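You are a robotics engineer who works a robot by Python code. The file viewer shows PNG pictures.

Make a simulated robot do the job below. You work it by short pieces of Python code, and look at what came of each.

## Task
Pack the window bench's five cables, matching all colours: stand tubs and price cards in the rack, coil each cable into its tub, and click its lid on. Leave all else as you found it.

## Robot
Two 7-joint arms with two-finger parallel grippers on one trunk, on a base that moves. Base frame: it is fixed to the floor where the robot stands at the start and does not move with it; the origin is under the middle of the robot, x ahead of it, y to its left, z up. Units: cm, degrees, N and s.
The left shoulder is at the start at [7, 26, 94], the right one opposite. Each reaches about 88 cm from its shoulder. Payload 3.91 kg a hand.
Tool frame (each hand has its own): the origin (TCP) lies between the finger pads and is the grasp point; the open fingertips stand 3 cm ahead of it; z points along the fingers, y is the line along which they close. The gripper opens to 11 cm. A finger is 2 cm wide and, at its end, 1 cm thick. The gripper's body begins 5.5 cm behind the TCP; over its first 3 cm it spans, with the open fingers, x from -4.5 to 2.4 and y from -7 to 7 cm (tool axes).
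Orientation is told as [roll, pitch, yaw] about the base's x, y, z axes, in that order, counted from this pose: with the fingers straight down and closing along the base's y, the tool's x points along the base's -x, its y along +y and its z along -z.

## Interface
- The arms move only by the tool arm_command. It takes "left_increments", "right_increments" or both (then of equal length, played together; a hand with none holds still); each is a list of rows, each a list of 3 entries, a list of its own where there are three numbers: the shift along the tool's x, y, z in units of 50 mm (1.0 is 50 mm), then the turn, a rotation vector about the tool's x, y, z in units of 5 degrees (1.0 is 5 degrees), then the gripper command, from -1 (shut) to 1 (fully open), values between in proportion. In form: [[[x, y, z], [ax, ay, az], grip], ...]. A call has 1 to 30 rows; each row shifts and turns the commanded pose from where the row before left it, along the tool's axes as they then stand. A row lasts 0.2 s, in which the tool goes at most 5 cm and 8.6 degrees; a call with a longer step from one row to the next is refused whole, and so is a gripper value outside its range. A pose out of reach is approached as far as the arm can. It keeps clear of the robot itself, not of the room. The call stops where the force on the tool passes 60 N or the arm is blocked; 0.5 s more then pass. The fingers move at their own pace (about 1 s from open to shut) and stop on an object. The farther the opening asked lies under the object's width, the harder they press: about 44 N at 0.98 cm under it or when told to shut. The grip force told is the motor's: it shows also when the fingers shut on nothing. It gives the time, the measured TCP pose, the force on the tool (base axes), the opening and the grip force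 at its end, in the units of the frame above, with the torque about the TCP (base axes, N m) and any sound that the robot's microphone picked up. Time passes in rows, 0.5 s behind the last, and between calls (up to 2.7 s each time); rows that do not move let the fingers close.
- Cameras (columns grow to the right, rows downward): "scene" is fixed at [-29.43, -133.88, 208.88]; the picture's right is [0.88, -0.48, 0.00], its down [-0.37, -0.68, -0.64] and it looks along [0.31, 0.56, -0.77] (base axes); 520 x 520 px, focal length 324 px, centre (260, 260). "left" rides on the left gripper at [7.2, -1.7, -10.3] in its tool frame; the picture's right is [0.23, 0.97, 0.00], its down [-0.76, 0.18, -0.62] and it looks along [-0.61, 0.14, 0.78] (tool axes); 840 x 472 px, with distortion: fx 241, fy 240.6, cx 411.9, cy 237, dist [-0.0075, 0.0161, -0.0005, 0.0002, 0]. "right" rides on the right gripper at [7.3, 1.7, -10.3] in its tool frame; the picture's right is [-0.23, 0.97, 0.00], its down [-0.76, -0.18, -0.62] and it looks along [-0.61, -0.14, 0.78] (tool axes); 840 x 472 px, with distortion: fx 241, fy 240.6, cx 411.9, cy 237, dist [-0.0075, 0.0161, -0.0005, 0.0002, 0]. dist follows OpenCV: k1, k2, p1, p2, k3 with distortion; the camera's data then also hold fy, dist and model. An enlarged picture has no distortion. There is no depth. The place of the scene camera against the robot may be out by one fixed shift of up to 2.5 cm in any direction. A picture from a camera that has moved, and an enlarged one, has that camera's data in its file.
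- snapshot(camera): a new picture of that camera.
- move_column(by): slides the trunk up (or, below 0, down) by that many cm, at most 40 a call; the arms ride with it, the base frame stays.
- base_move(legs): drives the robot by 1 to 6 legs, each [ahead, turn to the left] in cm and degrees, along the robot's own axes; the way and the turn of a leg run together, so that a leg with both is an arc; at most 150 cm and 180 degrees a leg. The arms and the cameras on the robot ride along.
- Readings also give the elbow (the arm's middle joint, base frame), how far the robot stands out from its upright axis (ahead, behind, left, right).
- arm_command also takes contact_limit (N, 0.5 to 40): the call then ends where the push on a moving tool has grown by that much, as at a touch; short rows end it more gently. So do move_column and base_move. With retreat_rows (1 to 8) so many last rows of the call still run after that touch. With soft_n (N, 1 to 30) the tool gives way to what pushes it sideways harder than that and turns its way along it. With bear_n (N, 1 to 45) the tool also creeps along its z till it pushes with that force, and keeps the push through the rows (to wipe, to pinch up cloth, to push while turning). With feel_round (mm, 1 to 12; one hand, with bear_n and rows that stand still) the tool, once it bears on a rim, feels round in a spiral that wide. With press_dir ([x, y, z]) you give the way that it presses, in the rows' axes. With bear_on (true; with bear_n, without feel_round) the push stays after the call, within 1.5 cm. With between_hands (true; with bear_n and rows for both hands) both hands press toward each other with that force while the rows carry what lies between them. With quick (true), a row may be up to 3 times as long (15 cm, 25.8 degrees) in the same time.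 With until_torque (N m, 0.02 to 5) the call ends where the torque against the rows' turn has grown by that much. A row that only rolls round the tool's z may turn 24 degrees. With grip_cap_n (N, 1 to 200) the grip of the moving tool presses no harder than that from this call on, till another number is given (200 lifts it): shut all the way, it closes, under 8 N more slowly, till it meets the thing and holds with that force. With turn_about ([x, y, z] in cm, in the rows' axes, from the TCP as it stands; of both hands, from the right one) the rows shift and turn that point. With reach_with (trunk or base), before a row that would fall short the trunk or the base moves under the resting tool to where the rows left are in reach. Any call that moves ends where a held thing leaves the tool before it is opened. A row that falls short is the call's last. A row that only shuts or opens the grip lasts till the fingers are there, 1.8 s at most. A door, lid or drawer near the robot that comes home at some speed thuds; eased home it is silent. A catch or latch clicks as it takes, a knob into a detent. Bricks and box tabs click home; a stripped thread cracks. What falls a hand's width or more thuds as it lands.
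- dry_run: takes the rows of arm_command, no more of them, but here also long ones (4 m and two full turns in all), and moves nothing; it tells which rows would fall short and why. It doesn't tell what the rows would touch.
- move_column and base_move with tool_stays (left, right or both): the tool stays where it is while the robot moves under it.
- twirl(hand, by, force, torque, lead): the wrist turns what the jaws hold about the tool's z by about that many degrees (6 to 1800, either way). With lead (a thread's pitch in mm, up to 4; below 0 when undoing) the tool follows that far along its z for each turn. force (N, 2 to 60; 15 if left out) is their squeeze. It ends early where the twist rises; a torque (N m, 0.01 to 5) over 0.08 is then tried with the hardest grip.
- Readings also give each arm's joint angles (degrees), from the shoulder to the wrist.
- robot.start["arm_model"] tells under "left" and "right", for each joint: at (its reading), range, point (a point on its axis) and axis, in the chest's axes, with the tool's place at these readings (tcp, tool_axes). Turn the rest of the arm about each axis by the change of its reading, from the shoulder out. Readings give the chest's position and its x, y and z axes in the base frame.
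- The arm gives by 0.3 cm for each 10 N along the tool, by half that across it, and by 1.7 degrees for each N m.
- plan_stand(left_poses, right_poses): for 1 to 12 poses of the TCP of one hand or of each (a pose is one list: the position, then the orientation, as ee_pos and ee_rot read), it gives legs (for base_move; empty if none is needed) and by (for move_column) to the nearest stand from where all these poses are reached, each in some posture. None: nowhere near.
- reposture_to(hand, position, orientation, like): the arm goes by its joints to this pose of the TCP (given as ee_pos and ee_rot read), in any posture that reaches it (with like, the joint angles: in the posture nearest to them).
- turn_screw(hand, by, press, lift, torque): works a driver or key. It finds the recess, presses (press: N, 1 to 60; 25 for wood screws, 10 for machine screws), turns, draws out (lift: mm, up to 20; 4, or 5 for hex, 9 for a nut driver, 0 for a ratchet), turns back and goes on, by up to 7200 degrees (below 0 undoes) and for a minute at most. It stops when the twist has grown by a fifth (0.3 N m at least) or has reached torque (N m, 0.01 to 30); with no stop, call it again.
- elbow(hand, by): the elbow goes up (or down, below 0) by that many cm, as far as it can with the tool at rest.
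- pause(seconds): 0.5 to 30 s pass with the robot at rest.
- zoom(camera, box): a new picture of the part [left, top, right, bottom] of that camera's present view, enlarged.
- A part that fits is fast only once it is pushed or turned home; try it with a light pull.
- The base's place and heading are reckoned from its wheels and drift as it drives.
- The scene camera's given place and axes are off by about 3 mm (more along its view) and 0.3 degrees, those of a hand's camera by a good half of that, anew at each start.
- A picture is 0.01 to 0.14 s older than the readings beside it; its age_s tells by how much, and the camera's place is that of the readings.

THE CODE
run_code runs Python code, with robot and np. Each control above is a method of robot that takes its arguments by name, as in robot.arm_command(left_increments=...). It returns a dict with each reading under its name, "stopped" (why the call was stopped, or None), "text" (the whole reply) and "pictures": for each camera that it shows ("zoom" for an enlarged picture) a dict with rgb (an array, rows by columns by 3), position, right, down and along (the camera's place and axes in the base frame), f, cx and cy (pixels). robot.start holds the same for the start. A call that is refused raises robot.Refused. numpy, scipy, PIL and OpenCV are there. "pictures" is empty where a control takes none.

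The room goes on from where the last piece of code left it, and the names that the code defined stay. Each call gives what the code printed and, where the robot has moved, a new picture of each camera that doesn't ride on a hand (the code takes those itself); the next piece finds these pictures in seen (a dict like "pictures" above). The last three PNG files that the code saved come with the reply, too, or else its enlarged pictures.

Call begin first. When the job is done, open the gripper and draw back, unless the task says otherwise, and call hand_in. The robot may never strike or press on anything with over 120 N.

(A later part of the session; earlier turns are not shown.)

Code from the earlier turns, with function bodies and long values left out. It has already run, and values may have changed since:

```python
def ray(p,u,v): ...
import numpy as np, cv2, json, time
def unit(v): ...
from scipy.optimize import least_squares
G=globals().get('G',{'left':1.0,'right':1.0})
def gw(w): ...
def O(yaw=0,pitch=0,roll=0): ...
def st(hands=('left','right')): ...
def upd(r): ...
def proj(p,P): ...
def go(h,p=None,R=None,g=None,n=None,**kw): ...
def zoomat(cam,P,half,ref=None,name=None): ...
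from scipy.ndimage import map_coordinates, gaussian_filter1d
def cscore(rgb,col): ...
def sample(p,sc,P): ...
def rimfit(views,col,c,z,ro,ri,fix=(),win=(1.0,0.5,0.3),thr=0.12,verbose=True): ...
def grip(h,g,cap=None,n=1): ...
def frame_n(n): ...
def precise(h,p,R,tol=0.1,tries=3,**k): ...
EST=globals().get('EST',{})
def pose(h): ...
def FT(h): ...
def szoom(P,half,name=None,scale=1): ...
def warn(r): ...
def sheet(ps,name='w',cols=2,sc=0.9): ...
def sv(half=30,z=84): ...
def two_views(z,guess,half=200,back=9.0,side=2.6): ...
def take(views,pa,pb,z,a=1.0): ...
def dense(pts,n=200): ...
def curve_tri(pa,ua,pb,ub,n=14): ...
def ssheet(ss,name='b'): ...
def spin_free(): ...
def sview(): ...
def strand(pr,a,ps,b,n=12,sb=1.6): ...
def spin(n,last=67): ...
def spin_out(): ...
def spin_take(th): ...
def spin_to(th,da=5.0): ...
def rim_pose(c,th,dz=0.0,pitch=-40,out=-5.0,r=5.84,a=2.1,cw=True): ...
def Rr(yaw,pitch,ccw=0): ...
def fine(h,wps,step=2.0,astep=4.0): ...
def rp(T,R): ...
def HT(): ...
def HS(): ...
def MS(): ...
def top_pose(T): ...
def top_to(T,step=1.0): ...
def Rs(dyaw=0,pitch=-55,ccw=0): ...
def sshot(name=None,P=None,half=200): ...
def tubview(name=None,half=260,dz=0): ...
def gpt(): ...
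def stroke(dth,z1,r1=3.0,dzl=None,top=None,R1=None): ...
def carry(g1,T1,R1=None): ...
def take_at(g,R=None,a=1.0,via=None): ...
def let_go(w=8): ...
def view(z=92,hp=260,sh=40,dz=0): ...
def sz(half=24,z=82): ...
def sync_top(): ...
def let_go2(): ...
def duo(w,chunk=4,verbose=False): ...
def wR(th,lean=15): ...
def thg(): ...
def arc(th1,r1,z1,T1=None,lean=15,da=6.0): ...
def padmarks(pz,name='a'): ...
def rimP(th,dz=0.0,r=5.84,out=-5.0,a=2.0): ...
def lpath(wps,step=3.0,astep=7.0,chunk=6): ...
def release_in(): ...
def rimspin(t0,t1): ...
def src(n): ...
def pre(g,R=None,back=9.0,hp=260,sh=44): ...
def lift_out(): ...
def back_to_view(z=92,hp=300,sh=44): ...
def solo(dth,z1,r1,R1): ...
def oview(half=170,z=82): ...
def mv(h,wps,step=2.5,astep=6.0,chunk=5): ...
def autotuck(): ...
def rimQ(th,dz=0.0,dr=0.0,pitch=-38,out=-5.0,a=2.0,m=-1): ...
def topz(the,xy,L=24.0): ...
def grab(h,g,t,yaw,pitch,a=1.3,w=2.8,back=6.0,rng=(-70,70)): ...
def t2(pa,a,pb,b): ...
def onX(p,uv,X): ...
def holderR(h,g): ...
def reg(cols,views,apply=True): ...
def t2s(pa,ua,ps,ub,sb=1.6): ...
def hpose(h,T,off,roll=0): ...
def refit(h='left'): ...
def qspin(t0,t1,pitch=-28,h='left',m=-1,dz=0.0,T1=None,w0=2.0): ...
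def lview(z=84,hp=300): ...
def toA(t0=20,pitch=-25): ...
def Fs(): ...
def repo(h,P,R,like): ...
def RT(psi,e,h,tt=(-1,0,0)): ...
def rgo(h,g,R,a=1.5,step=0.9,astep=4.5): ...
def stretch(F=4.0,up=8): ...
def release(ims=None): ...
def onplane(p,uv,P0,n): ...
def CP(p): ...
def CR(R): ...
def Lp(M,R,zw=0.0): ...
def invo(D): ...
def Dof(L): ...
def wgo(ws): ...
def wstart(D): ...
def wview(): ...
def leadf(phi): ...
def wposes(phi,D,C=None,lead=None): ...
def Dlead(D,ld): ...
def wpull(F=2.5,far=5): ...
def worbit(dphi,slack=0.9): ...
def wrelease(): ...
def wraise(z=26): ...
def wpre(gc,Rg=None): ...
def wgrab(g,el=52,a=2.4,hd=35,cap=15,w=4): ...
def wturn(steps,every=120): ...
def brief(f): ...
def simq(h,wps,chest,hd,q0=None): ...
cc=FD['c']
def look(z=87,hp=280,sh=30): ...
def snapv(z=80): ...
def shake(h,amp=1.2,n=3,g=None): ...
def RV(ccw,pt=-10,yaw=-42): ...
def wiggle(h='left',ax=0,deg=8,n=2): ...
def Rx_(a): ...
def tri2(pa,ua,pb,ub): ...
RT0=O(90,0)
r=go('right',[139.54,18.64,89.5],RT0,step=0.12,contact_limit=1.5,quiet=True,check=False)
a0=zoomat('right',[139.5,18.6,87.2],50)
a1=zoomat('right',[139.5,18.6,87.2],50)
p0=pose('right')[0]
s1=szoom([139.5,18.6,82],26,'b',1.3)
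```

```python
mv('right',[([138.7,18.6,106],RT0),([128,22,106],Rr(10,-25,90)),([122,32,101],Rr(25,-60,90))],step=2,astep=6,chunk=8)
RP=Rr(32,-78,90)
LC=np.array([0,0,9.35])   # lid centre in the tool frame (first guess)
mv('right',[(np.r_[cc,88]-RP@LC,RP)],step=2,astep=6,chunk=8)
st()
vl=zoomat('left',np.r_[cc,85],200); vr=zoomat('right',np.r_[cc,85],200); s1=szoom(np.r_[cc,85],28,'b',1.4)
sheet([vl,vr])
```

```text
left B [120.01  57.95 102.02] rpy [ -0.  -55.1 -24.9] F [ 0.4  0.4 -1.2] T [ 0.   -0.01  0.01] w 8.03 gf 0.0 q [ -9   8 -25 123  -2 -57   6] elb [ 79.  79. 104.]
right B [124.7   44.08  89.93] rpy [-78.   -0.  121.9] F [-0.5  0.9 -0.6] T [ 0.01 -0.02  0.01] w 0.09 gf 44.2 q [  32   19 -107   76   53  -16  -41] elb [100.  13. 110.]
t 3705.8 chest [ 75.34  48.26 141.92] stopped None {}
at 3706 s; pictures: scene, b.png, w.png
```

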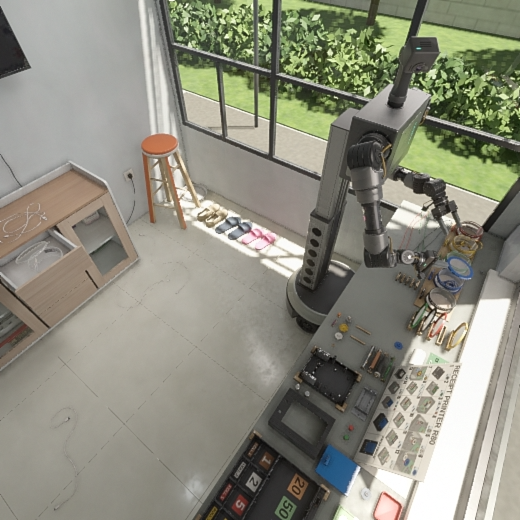

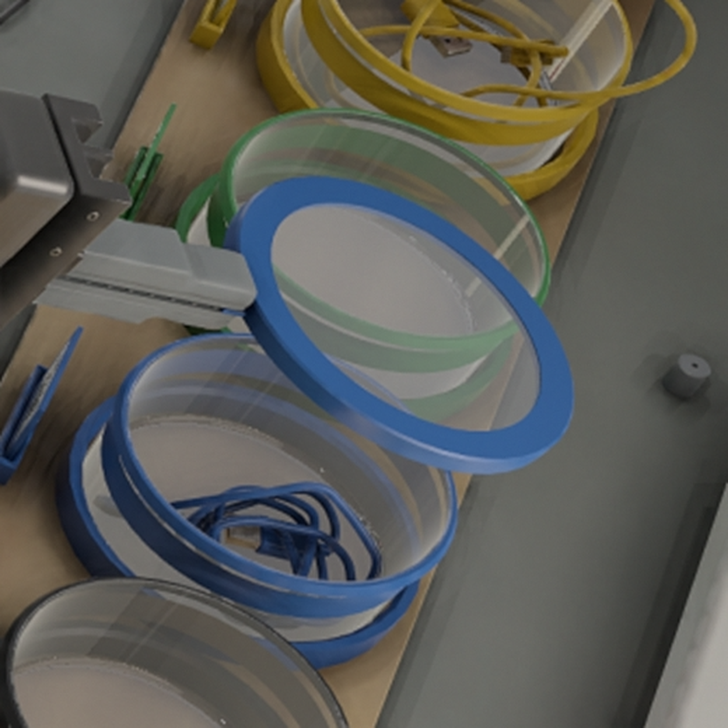

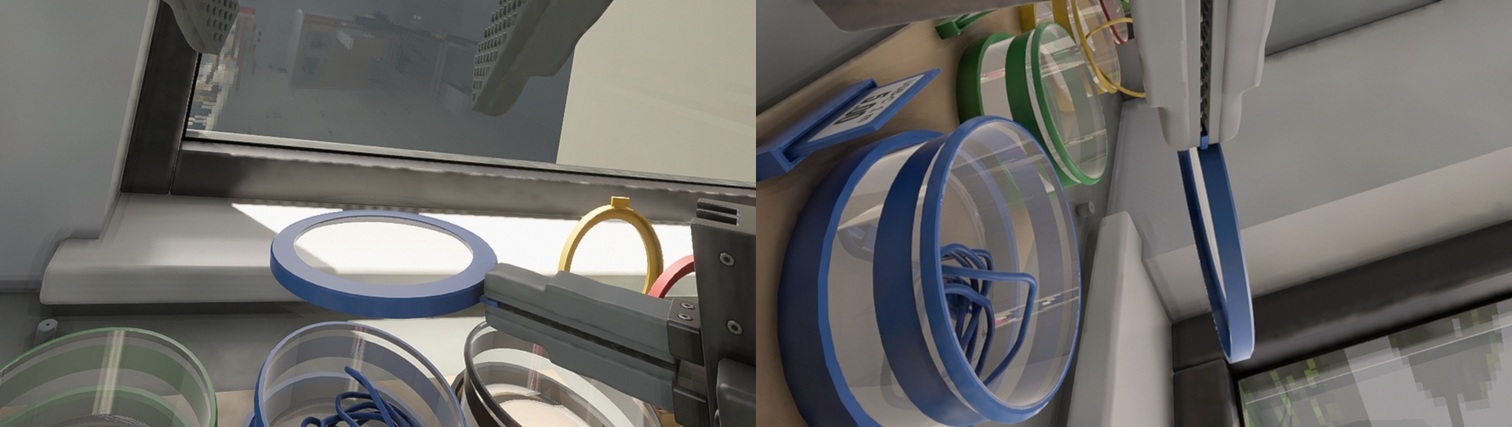

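```python
from PIL import Image, ImageDraw
def lidfit(views,col,C,n,ro=6.3,ri=4.95,win=(1.0,0.5,0.25),thr=0.10,free=False,mask=None,fixn=False,verbose=True):
    C=np.array(C,float); n=unit(n); scs=[cscore(p['rgb'],col) for p in views]
    for w in win:
        e1,e2,n=frame_n(n); obs=[]
        for vi,(p,sc) in enumerate(zip(views,scs)):
            for th in np.radians(np.arange(0,360,3)):
                m=e1*np.cos(th)+e2*np.sin(th)
                for r0,sg,kk in ((ro,-1,1),(ri,1,0)):
                    facing=(p['position']-(C+m*r0))@m
                    if kk==1 and facing>0: continue
                    if kk==0 and facing<-6: continue
                    ww=min(w,0.8)
                    rr=r0+np.linspace(-ww-.15,ww+.15,61); v,ok,uv=sample(p,sc,C+rr[:,None]*m)
                    if not ok.all(): continue
                    if mask is not None and mask(C+r0*m,p): continue
                    k=max(1,int(round(0.08/(rr[1]-rr[0])))); d=np.zeros(61); d[k:-k]=sg*(v[2*k:]-v[:-2*k]); d=gaussian_filter1d(d,1.0)
                    i=d.argmax()
                    if d[i]<thr or i<=k or i>=60-k: continue
                    o,dd=ray(p,*uv[i]); obs.append((kk,*o,*dd,vi,*uv[i]))
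        A=np.array(obs,float)
        def res(x):
            c=C+x[:3]; nn=n if fixn else unit(n+x[3]*e1+x[4]*e2); t=((c-A[:,1:4])@nn)/(A[:,4:7]@nn); P=A[:,1:4]+t[:,None]*A[:,4:7]
            return np.r_[np.linalg.norm(P-c,axis=1)-np.where(A[:,0]>0,ro+(x[5] if free>1 else 0),ri+(x[6] if free else 0)),x*1e-3]
        s=least_squares(res,np.zeros(7),loss='cauchy',f_scale=0.05)
        C=C+s.x[:3]
        if not fixn: n=unit(n+s.x[3]*e1+s.x[4]*e2)
        if free>1: ro+=s.x[5]
        if free: ri+=s.x[6]
    if verbose: print(col,'C',C.round(2),'n',n.round(3),'tilt',np.degrees(np.arccos(abs(n[2]))).round(1),'ro %.2f ri %.2f'%(ro,ri),'N',np.bincount(A[:,7].astype(int)),'med',np.median(np.abs(s.fun[:-7])).round(3))
    return C,n,ro,ri
def circ(p,C,n,r,N=90):
    e1,e2,n=frame_n(unit(n)); th=np.linspace(0,2*np.pi,N,endpoint=False)
    return proj(p,np.array(C)+r*(np.cos(th)[:,None]*e1+np.sin(th)[:,None]*e2))
def over(p,cs,flip=True):
    im=Image.fromarray(p['rgb'].astype(np.uint8)); d=ImageDraw.Draw(im)
    for C,n,r,colr in cs:
        for u,v in circ(p,C,n,r): d.ellipse([u-1,v-1,u+1,v+1],fill=colr)
    q=dict(p); q['rgb']=np.array(im); return q
mv('left',[([127,57,100],O(-45,-30))],step=2,astep=6,chunk=8)
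pR,RR=pose('right'); C0=pR+RR@np.array([0,-0.7,9.35]); n0=-RR[:,1]
vl=zoomat('left',C0,200); s1=szoom(C0,22)
for vs in ([vl],[s1],[vl,s1]):
    C,n,ro,ri=lidfit(vs,'blue',C0,n0,free=1)
    print('  in tool',(RR.T@(C-pR)).round(2),(RR.T@n).round(3))
C,n,ro,ri=lidfit([vl],'blue',C0,n0,free=1,verbose=False)
cs=[(C,n,ro,'yellow'),(C,n,ri,'red'),(np.r_[cc,80],[0,0,1],6.02,'lime')]
sheet([over(vl,cs)],sc=1.0); ssheet([over(s1,cs)]); st('left')
```

```text
blue C [132.42  49.38  88.77] n [0.18 0.1  0.98] tilt 11.9 ro 6.30 ri 5.05 N [101] med 0.012
  in tool [-0.42 -0.8   9.39] [ 0.01 -1.   -0.  ]
blue C [132.02  49.09  87.97] n [0.18 0.1  0.98] tilt 12.3 ro 6.30 ri 5.07 N [122] med 0.009
  in tool [-0.38  0.08  9.07] [ 0.01 -1.    0.01]
blue C [132.74  49.06  88.44] n [0.17 0.11 0.98] tilt 11.8 ro 6.30 ri 5.16 N [101  47] med 0.03
  in tool [ 0.03 -0.5   9.56] [-0. -1. -0.]
left B [126.99  56.99 100.03] rpy [ -0.1 -30.  -45. ] F [ 0.4 -0.6  0.2] T [0.   0.   0.03] w 8.03 gf 0.1 q [ 31  16 -32  99 -83 -54  78] elb [103.  83. 112.]
t 3707.9 chest [ 75.23  48.18 142.03] stopped None {}
at 3708 s; pictures: scene, w.png, b.png
```

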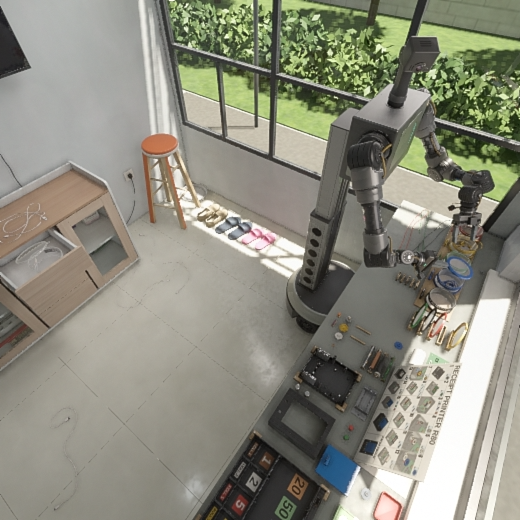

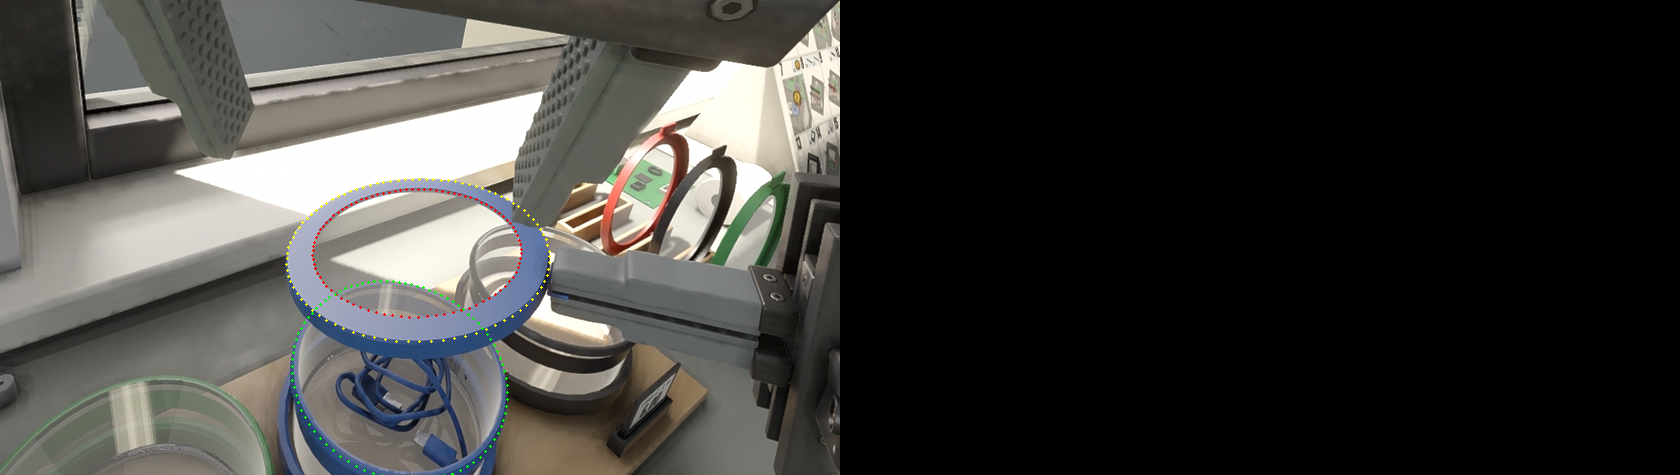

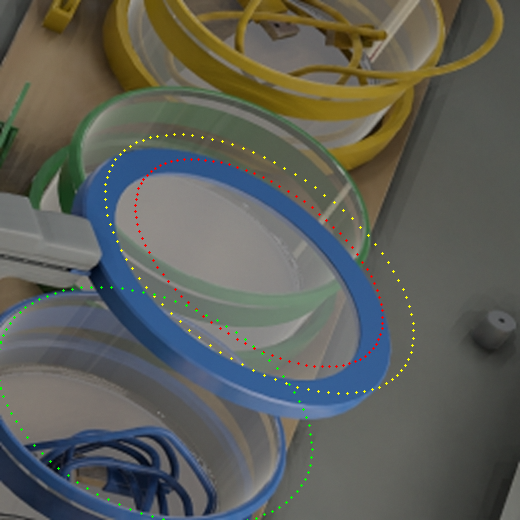

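```python
LD=dict(LC=np.array([-0.2,-0.8,9.39]),hd=32,tilt=11)
def lid_pose(C,tilt=None):
    R=Rr(LD['hd'],-90+(LD['tilt'] if tilt is None else tilt),90); return np.array(C)-R@LD['LC'],R
def tubfit(v,col,c):
    par=rimfit([v],col,c,80.0,6.02,5.74,fix=('z','ro','ri'))[0]; return np.array([par['x'],par['y']])
vl=zoomat('left',np.r_[cc,83],170)
try: ct=tubfit(vl,'blue',cc)
except Exception as e:
    par=rimfit([vl],'blue',cc,80.0,6.02,5.74,fix=('z','ro','ri')); ct=np.array([par['x'],par['y']])
print(ct)
d=np.array([np.cos(np.radians(32)),np.sin(np.radians(32)),0])
mv('right',[lid_pose(np.r_[cc,82.9]+0.45*d)],step=1.5)
pR,RR=pose('right')
vl=zoomat('left',np.r_[cc,81],130); vr=zoomat('right',np.r_[cc,81],130)
C,n,ro,ri=lidfit([vl],'blue',pR+RR@LD['LC'],-RR[:,1],ri=5.05,win=(0.5,0.25))
print('  in tool',(RR.T@(C-pR)).round(2),(RR.T@n).round(3),'rel',C[:2]-ct)
cs=[(C,n,ro,'yellow'),(C,n,ri,'red'),(np.r_[ct,80],[0,0,1],6.02,'lime')]
sheet([over(vl,cs),vr],sc=1.0); s1=szoom(np.r_[cc-[8,4],80],34,'b',1.4); st('right')
```

```text
blue {'x': 132.46, 'y': 48.88, 'z': 80.0, 'ro': 6.02, 'ri': 5.74} n [78] med 0.032
blue {'x': 132.46, 'y': 48.88, 'z': 80.0, 'ro': 6.02, 'ri': 5.74} n [78] med 0.032
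[132.46  48.88]
blue C [132.62  49.22  83.12] n [0.17 0.09 0.98] tilt 11.2 ro 6.30 ri 5.05 N [133] med 0.012
  in tool [-0.45 -0.99  9.28] [ 0.01 -1.    0.  ] rel [0.16 0.34]
right B [124.97  43.92  83.94] rpy [-78.9  -0.  122. ] F [0.5 1.3 0.8] T [-0.05  0.    0.03] w 0.09 gf 43.7 q [  27   12 -106   54   53   -5  -31] elb [ 98.  17. 108.]
t 3709.3 chest [ 75.26  48.23 141.94] stopped None {}
at 3709 s; pictures: scene, w.png, b.png
```

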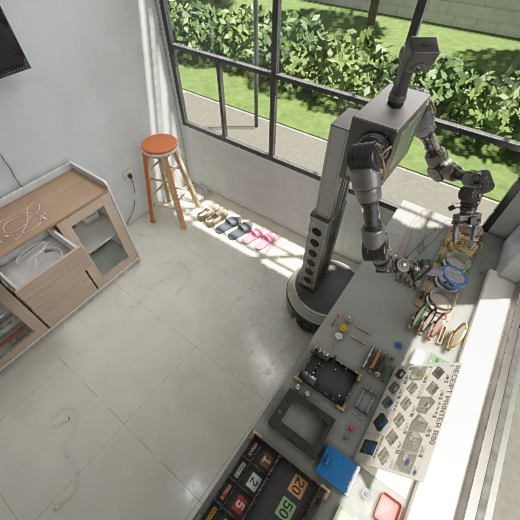

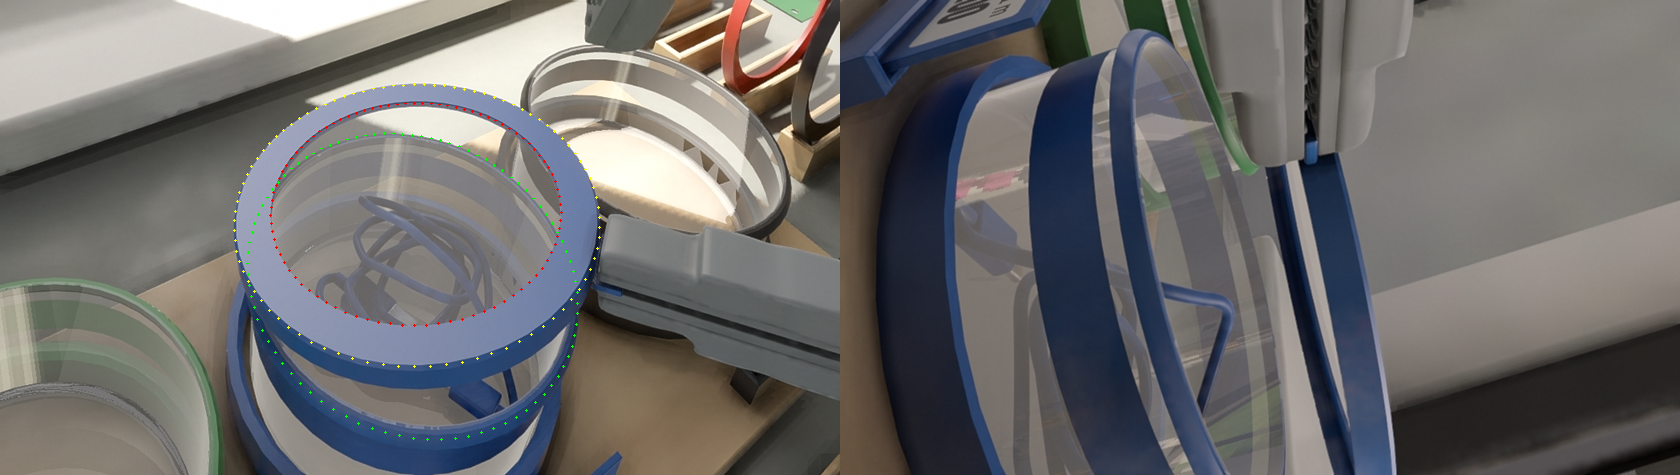

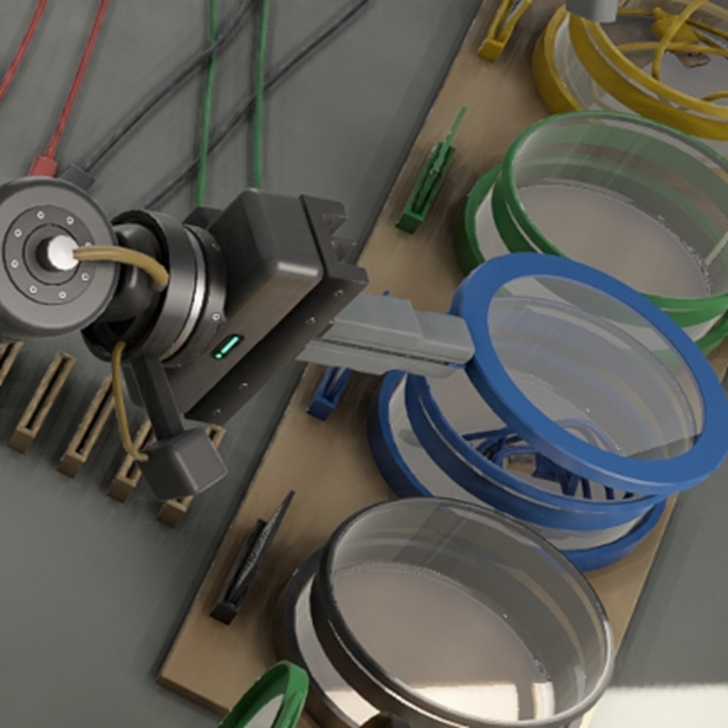

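```python
pR,RR=pose('right')
upd(robot.pause(seconds=1)); F0,T0=FT('right')
P1=pR+[0.17,-0.03,0]
go('right',P1,RR,quiet=True)
for dz in (0.9,1.3,1.55,1.75):
    go('right',P1-[0,0,dz],RR,step=0.2,quiet=True); upd(robot.pause(seconds=0.6)); F,T=FT('right'); print(dz,(F-F0).round(1),(T-T0).round(3),pose('right')[0])
    if np.linalg.norm((T-T0)[:2])>0.07: break
pR,RR=pose('right')
vl=zoomat('left',np.r_[cc,81],130); vr=zoomat('right',np.r_[cc,81],130)
C,n,ro,ri=lidfit([vl],'blue',pR+RR@LD['LC'],-RR[:,1],ri=5.05,win=(0.5,0.25))
print('  in tool',(RR.T@(C-pR)).round(2),(RR.T@n).round(3),'rel',C[:2]-ct)
cs=[(C,n,ro,'yellow'),(C,n,ri,'red'),(np.r_[ct,80],[0,0,1],6.02,'lime')]
sheet([over(vl,cs),vr],sc=1.0); s1=szoom(np.r_[cc-[0.5,0.5],79],17,'b',1.4); st('right')
```

```text
0.9 [ 0.3  0.4 -0.9] [-0.06 -0.   -0.03] [125.15  43.82  83.08]
1.3 [0.3 0.5 0.1] [-0.02  0.02 -0.02] [125.15  43.91  82.62]
1.55 [0.5 0.5 0.8] [ 0.05 -0.12 -0.02] [125.16  43.9   82.37]
blue C [132.88  49.2   81.69] n [0.15 0.09 0.98] tilt 10.1 ro 6.30 ri 5.05 N [133] med 0.018
  in tool [-0.41 -1.13  9.31] [ 0.01 -1.   -0.02] rel [0.41 0.32]
right B [125.16  43.9   82.37] rpy [-78.9   0.1 122. ] F [0.2 0.7 1.3] T [ 0.07 -0.11  0.  ] w 0.09 gf 43.8 q [  25    9 -104   46   53   -1  -29] elb [ 97.  19. 107.]
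t 3716.1 chest [ 75.24  48.2  141.94] stopped None {}
at 3716 s; pictures: scene, w.png, b.png
```

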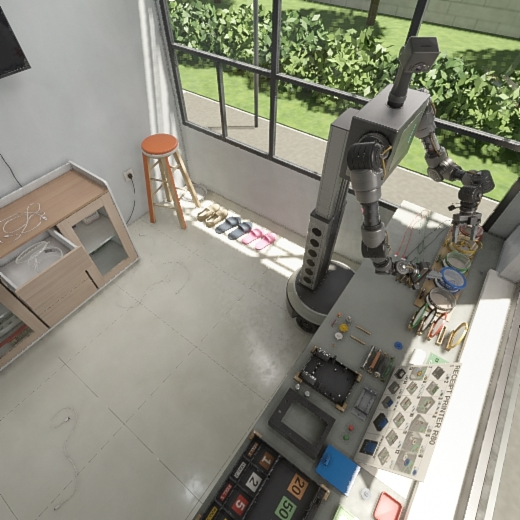

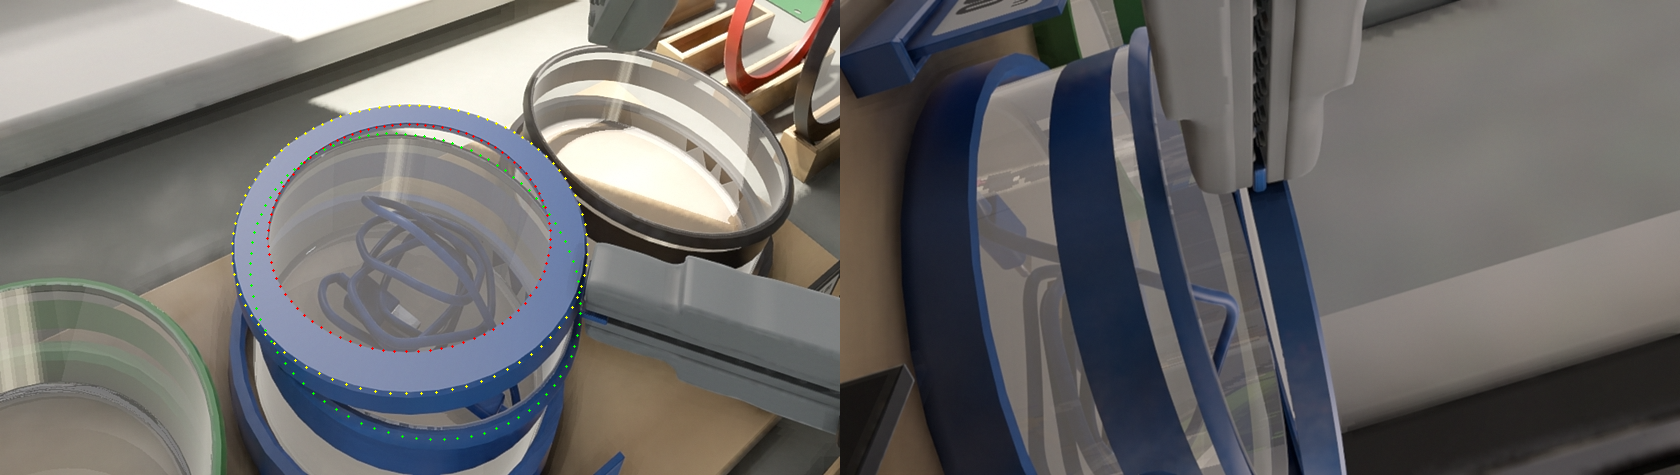

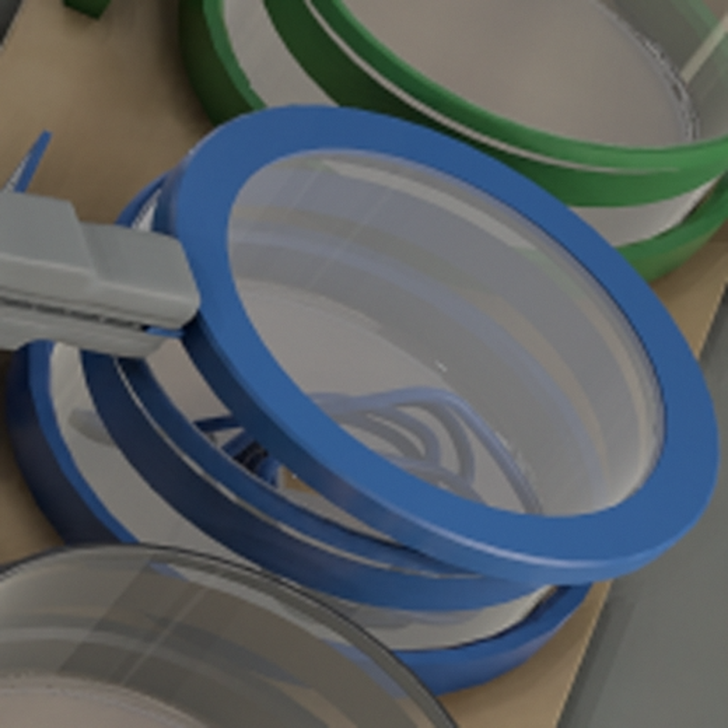

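```python
pR,RR=pose('right')
for k in (0.2,0.4,0.6):
    go('right',pR-k*d,RR,step=0.1,quiet=True); upd(robot.pause(seconds=0.6)); F,T=FT('right'); print(k,(F-F0).round(1),(T-T0).round(3),pose('right')[0])
    if (F-F0)@d>1.5: break
pR,RR=pose('right')
vl=zoomat('left',np.r_[cc,81],130); vr=zoomat('right',np.r_[cc+4*d[:2],80],110)
C,n,ro,ri=lidfit([vl],'blue',pR+RR@LD['LC'],-RR[:,1],ri=5.05,win=(0.5,0.25))
print('  in tool',(RR.T@(C-pR)).round(2),(RR.T@n).round(3),'rel',C[:2]-ct)
cs=[(np.r_[ct,80],[0,0,1],6.02,'lime')]
sheet([over(vl,cs),vr],sc=1.0); s1=szoom(np.r_[cc-[0.5,0.5],79],17,'b',1.4); st('right')
```

```text
0.2 [ 0.6 -0.1 -0.2] [ 0.09 -0.14 -0.03] [124.97  43.81  82.37]
0.4 [ 0.6 -0.6  1.3] [ 0.05 -0.12 -0.02] [124.84  43.69  82.38]
0.6 [ 1.8  2.3 -0.4] [ 0.11 -0.12  0.06] [124.66  43.65  82.39]
blue C [132.4   49.08  81.78] n [0.15 0.08 0.98] tilt 9.8 ro 6.30 ri 5.05 N [133] med 0.015
  in tool [-0.5  -1.22  9.38] [ 0.01 -1.   -0.02] rel [-0.06  0.2 ]
right B [124.66  43.65  82.39] rpy [-78.9   0.1 122. ] F [1.6 2.5 0.1] T [ 0.12 -0.12  0.08] w 0.09 gf 44.2 q [  25   10 -104   48   53   -2  -29] elb [ 97.  19. 107.]
t 3720.2 chest [ 75.26  48.24 141.94] stopped None {}
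at 3720 s; pictures: scene, w.png, b.png
```

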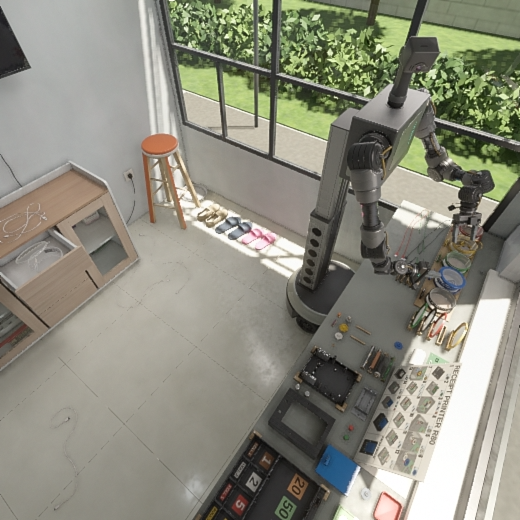

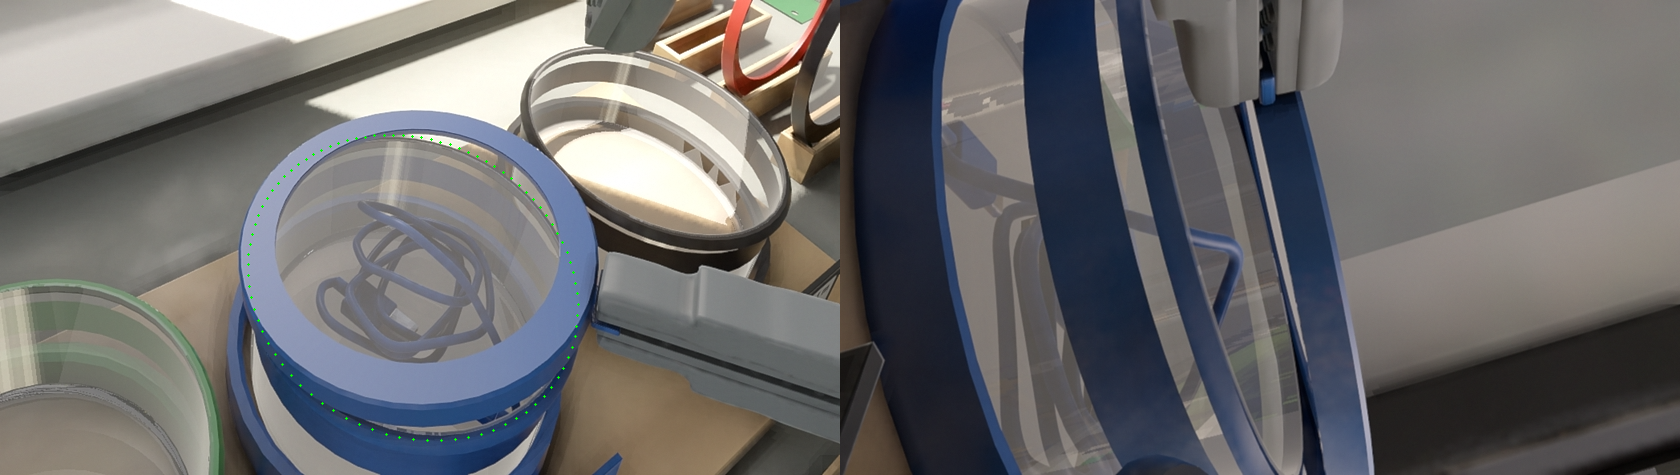

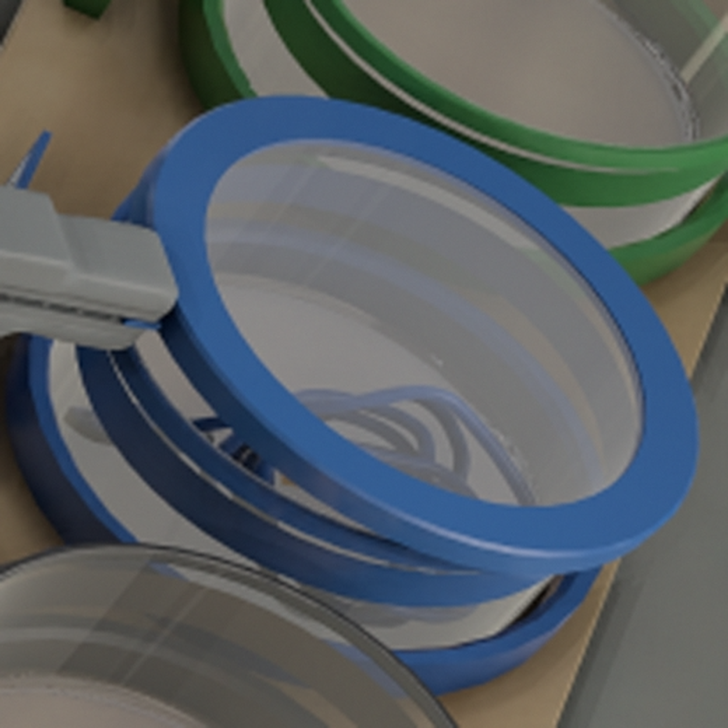

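```python
pR,RR=pose('right')
go('right',pR+0.12*d,RR,quiet=True)
ims=[];ss=[]
for w in (0.7,1.4,2.1,2.8,3.6,4.6):
    grip('right',gw(w),n=1)
    if w in (1.4,2.8,4.6): ims.append(zoomat('right',np.r_[cc,80],110)); ss.append(szoom(np.r_[cc-[0.5,0.5],79],17))
vl=zoomat('left',np.r_[cc,80],130)
C,n,ro,ri=lidfit([vl],'blue',np.r_[ct-0.2*d[:2],80.7],[0,0,1],ri=5.05,win=(0.8,0.5,0.25))
sheet(ims+[over(vl,[(C,n,ro,'yellow'),(np.r_[ct,80],[0,0,1],6.02,'lime')])]); ssheet(ss); st('right')
```

```text
blue C [132.46  49.08  81.03] n [ 0.06 -0.02  1.  ] tilt 3.3 ro 6.30 ri 5.05 N [133] med 0.01
right B [124.72  43.68  82.34] rpy [-78.7   0.2 122. ] F [0.7 0.1 0.7] T [ 0.01 -0.    0.01] w 4.62 gf 0.1 q [  25   10 -104   47   53   -1  -29] elb [ 97.  19. 107.]
t 3724.5 chest [ 75.25  48.2  141.94] stopped None {}
at 3725 s; pictures: scene, w.png, b.png
```

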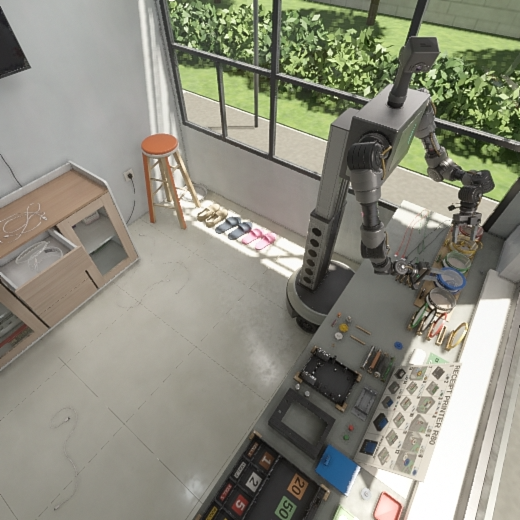

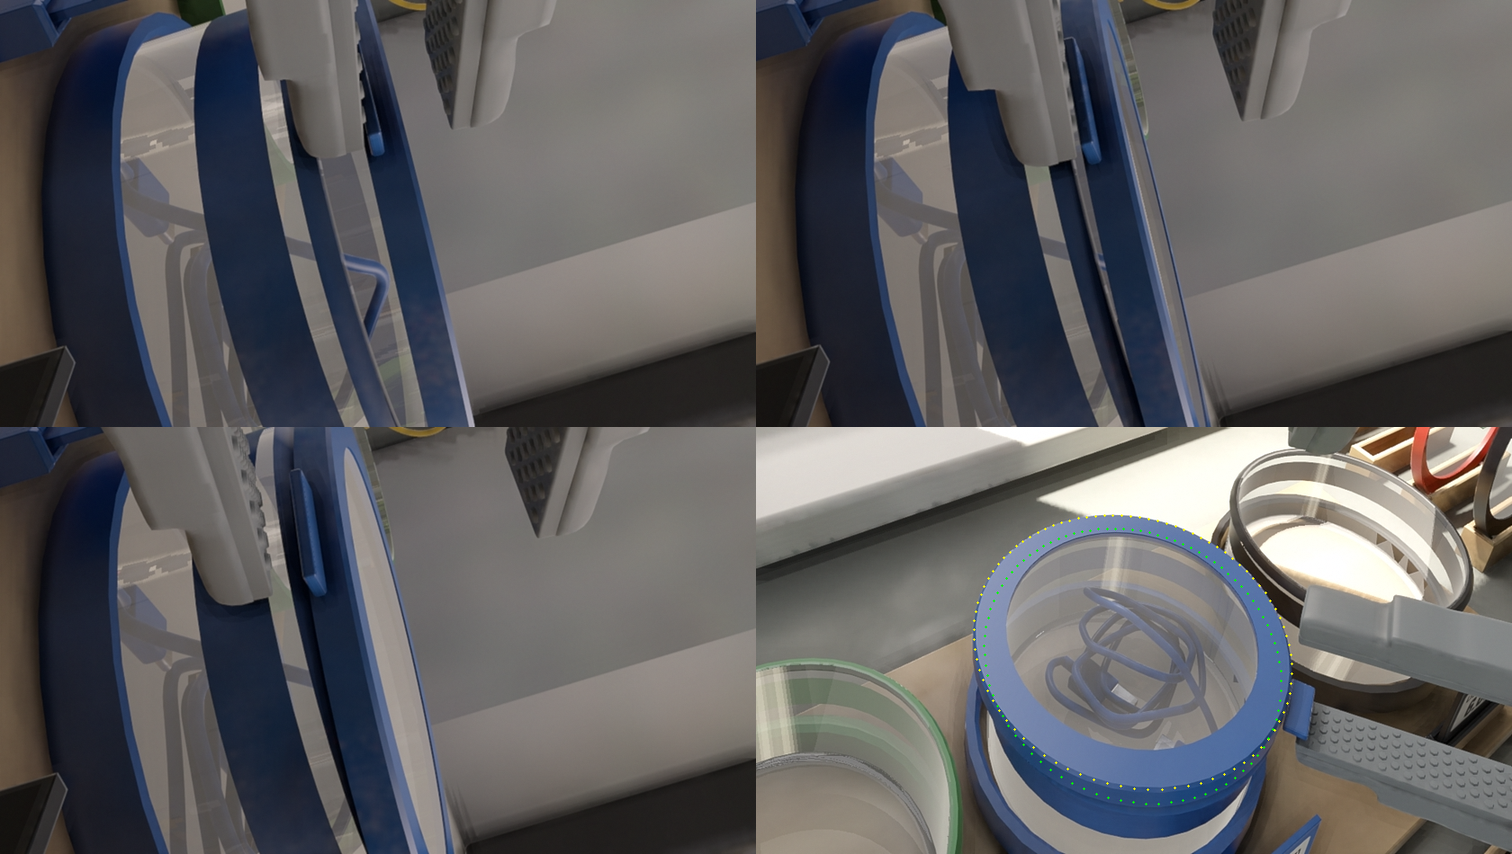

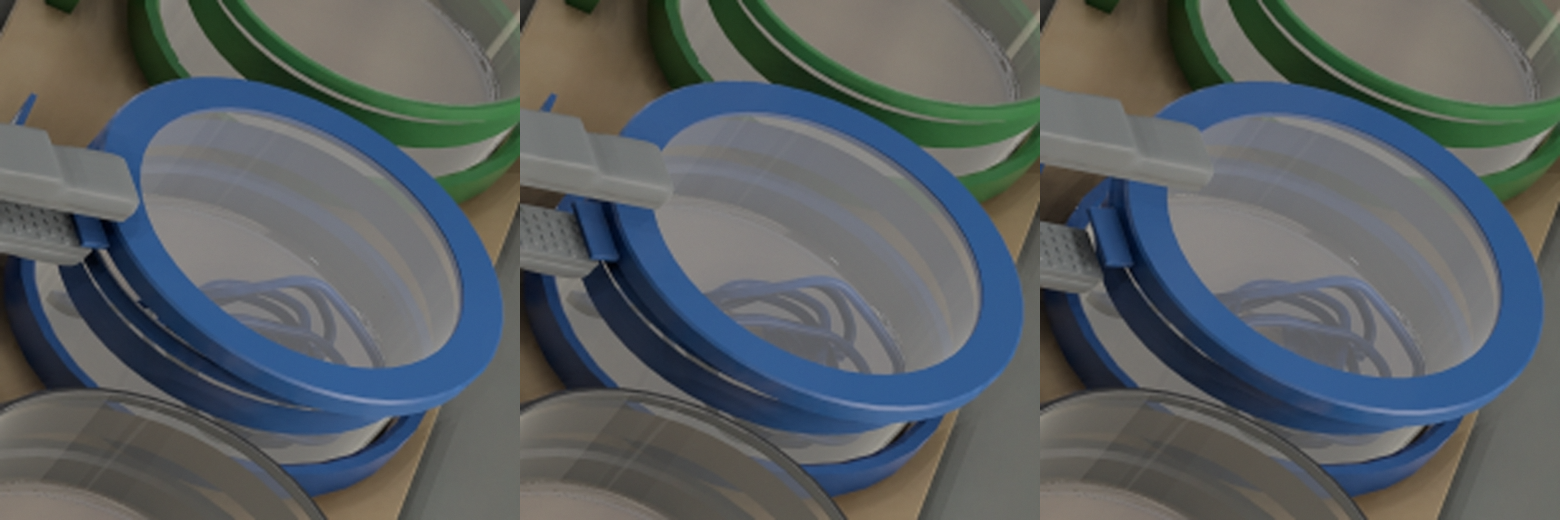

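```python
pR,RR=pose('right')
mv('right',[(pR-2.5*d,RR),(pR-5*d+[0,0,1.5],RR)],step=1.0)
grip('left',-1,cap=20,n=1)
RLp=O(-30,-10)
def tipL(P,R): return np.array(P,float)-3*R[:,2]
mv('left',[(tipL([132.2,49,92],RLp),RLp),(tipL([132.2,49,82.2],RLp),RLp)],step=2,astep=5)
r=go('left',tipL([132.2,49,80.2],RLp),RLp,step=0.15,contact_limit=2.0,quiet=True,check=False); EST.pop('left',None); print(r['stopped'])
pL,RL=pose('left'); print(pL+3*RL[:,2]); st('left')
vr=zoomat('right',np.r_[cc,80],110); s1=szoom(np.r_[cc-[0.5,0.5],79],17)
sheet([vr]); ssheet([s1])
```

```text
stopped in row 12 (left hand): the force on the tool changed by as much as was asked; the commanded pose now lies on the row's line, as far along as the tool got
[132.19  48.89  80.86]
left B [131.74  49.15  83.82] rpy [  0.   -9.9 -30. ] F [-0.7  0.7 -0.5] T [0.02 0.01 0.01] w 0.1 gf 0.1 q [ 49  -5 -68  34 -50 -38  73] elb [111.  68. 119.]
t 3737.3 chest [ 75.18  48.21 141.96] stopped stopped in row 12 (left hand): the force on the tool changed by as much as was asked; the commanded pose now lies on the row's line, as far along as the tool got {}
at 3737 s; pictures: scene, w.png, b.png
```

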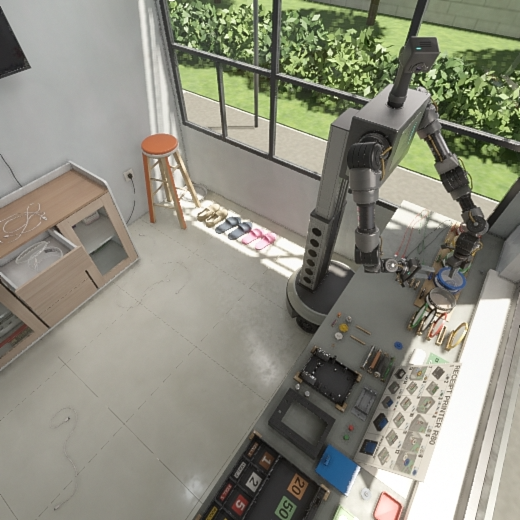

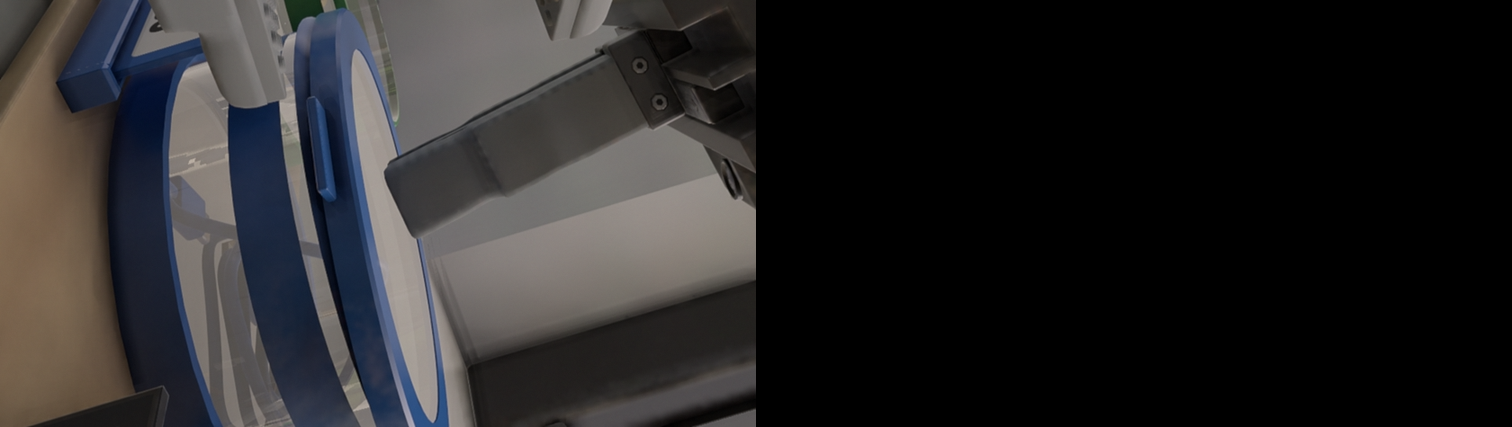

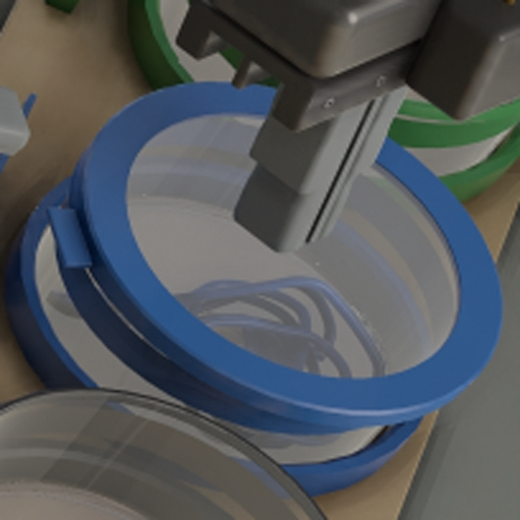

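```python
def bear(h,dB,n,N,**kw):
    p,R=pose(h); v=R.T@np.array(dB,float)/5/n
    rows=[[list(map(float,v)),[0,0,0],float(G[h])] for i in range(n)]
    pd=list(map(float,R.T@np.array([0,0,-1.0])))
    r=upd(robot.arm_command(**{h+'_increments':rows},bear_n=N,press_dir=pd,**kw)); EST.pop(h,None); warn(r)
    p,R=pose(h); print('tip',(p+3*R[:,2]).round(2),'F',FT(h)[0].round(1),r['stopped'],[l for l in r['text'].split('\n') if 'sank' in l or 'heard' in l or 'sound' in l or 'felt' in l])
    return r
u=np.array([np.cos(np.radians(162)),np.sin(np.radians(162)),0])
r=bear('left',[0,0,0],5,4)
r=bear('left',0.3*u,6,4)
r=bear('left',0.3*u,6,4)
print(r['text'][:900])
vr=zoomat('right',np.r_[cc,80],110); s1=szoom(np.r_[cc-[0.5,0.5],79],17)
sheet([vr]); ssheet([s1])
```

```text
tip [132.2   48.89  80.83] F [ 0.1 -0.   2.9] None []
tip [131.96  49.03  80.53] F [-0.6  0.2  0.8] None []
   >> heard: snap
tip [131.71  49.12  80.58] F [ 1.7 -1.   4.7] None ['heard: snap']
t: 3741.4
left_ee_pos: [103.44, -94.4, 83.53]
left_ee_rot: [0.1, -10.1, -93.2]
left_ft_force: [-0.1, -2.0, 4.7]
left_torque: [-0.04, -0.02, -0.03]
left_gripper_width: 0.1
left_finger_force: 0.3
left_joint angles: [48.4, -4.5, -68.2, 35.8, -50.0, -38.5, 73.9]
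left_elbow: [111.0, -68.12, 118.29]
right_ee_pos: [91.1, -88.54, 83.8]
right_ee_rot: [-78.7, 0.2, 58.9]
right_ft_force: [-0.5, 0.3, 0.5]
right_torque: [-0.02, 0.02, -0.01]
right_gripper_width: 4.62
right_finger_force: 0.1
right_joint angles: [24.5, 17.5, -108.9, 61.8, 58.8, -6.2, -35.1]
right_elbow: [55.92, -79.75, 107.76]
left joints allow a turn about the tool's z of: [310.0, -160.0]
trunk travel left (down, up): [-93.0, 1.0]
robot x, y, heading: [77.07, -44.53, -63.5]
stands out: [60.0, 28.4, 32.3, 42.7]
chest position: [77.05, -44.88, 141.96]
chest axes: [[0.4462, -0.8949, 0.0], [0.8949, 0.4462, -0.0001], [0.0001, 0.0, 1.0]]
hear
at 3742 s; pictures: scene, w.png, b.png
```

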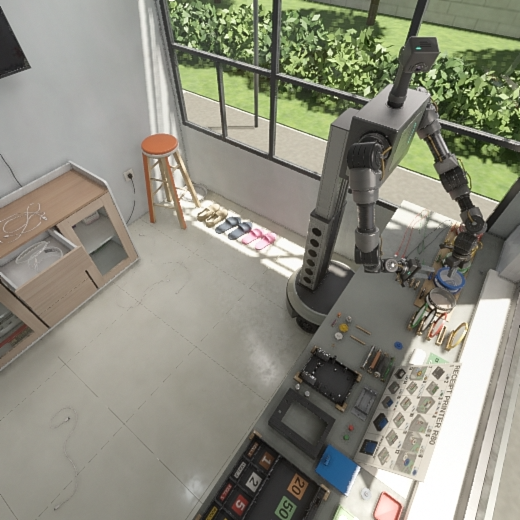

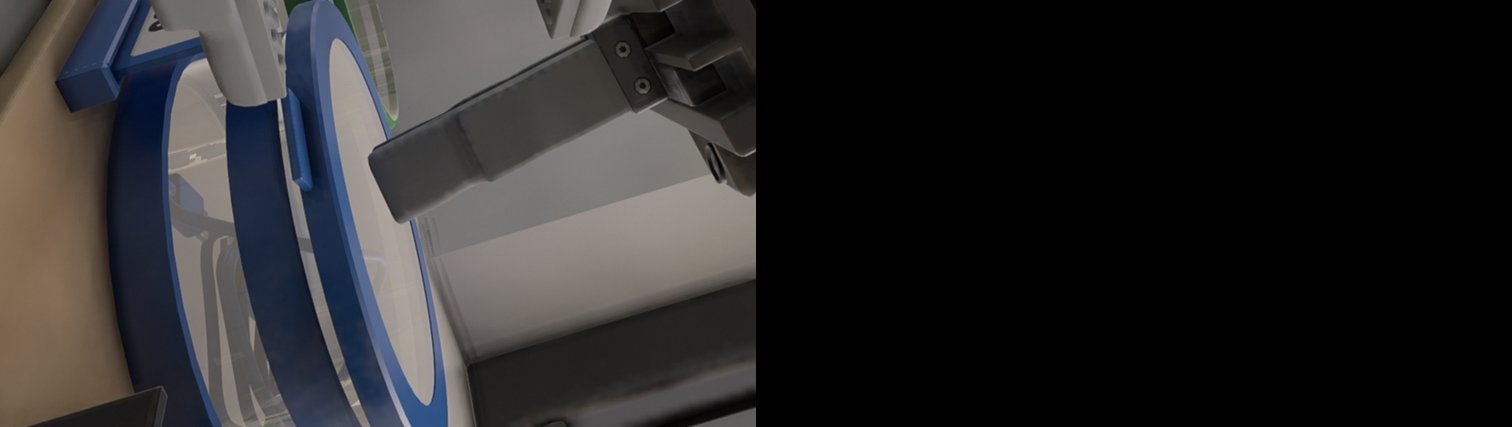

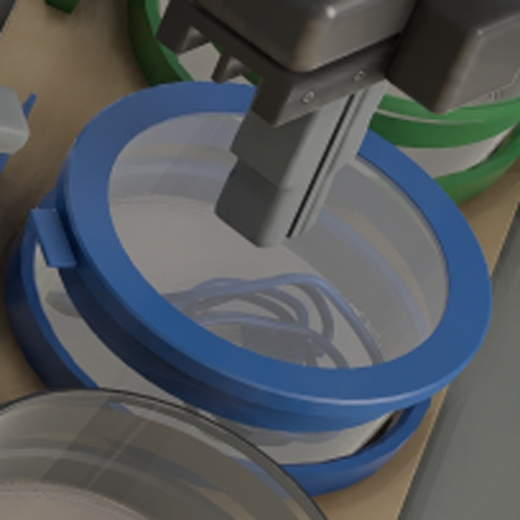

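```python
r=bear('left',-0.15*u,4,5)
r=bear('left',[0,0,0],8,15)
pL,RL=pose('left')
mv('left',[(pL+[0,0,3],RL),([127,57,100],O(-45,-30),gw(8))],step=2,astep=6,chunk=8)
vl=zoomat('left',np.r_[cc,80],130)
C,n,ro,ri=lidfit([vl],'blue',np.r_[ct-0.2*d[:2],80.5],[0,0,1],ri=5.05,win=(0.8,0.5,0.25))
vr=zoomat('right',np.r_[cc,79],110)
sheet([vl,vr])
```

```text
tip [131.7   49.12  80.55] F [-0.   1.5  5.5] None []
tip [131.78  48.92  80.45] F [-1.3  1.7 14.4] None []
blue C [132.02  49.21  80.68] n [ 0.01 -0.01  1.  ] tilt 0.8 ro 6.30 ri 5.05 N [134] med 0.013
at 3748 s; pictures: scene, w.png
```

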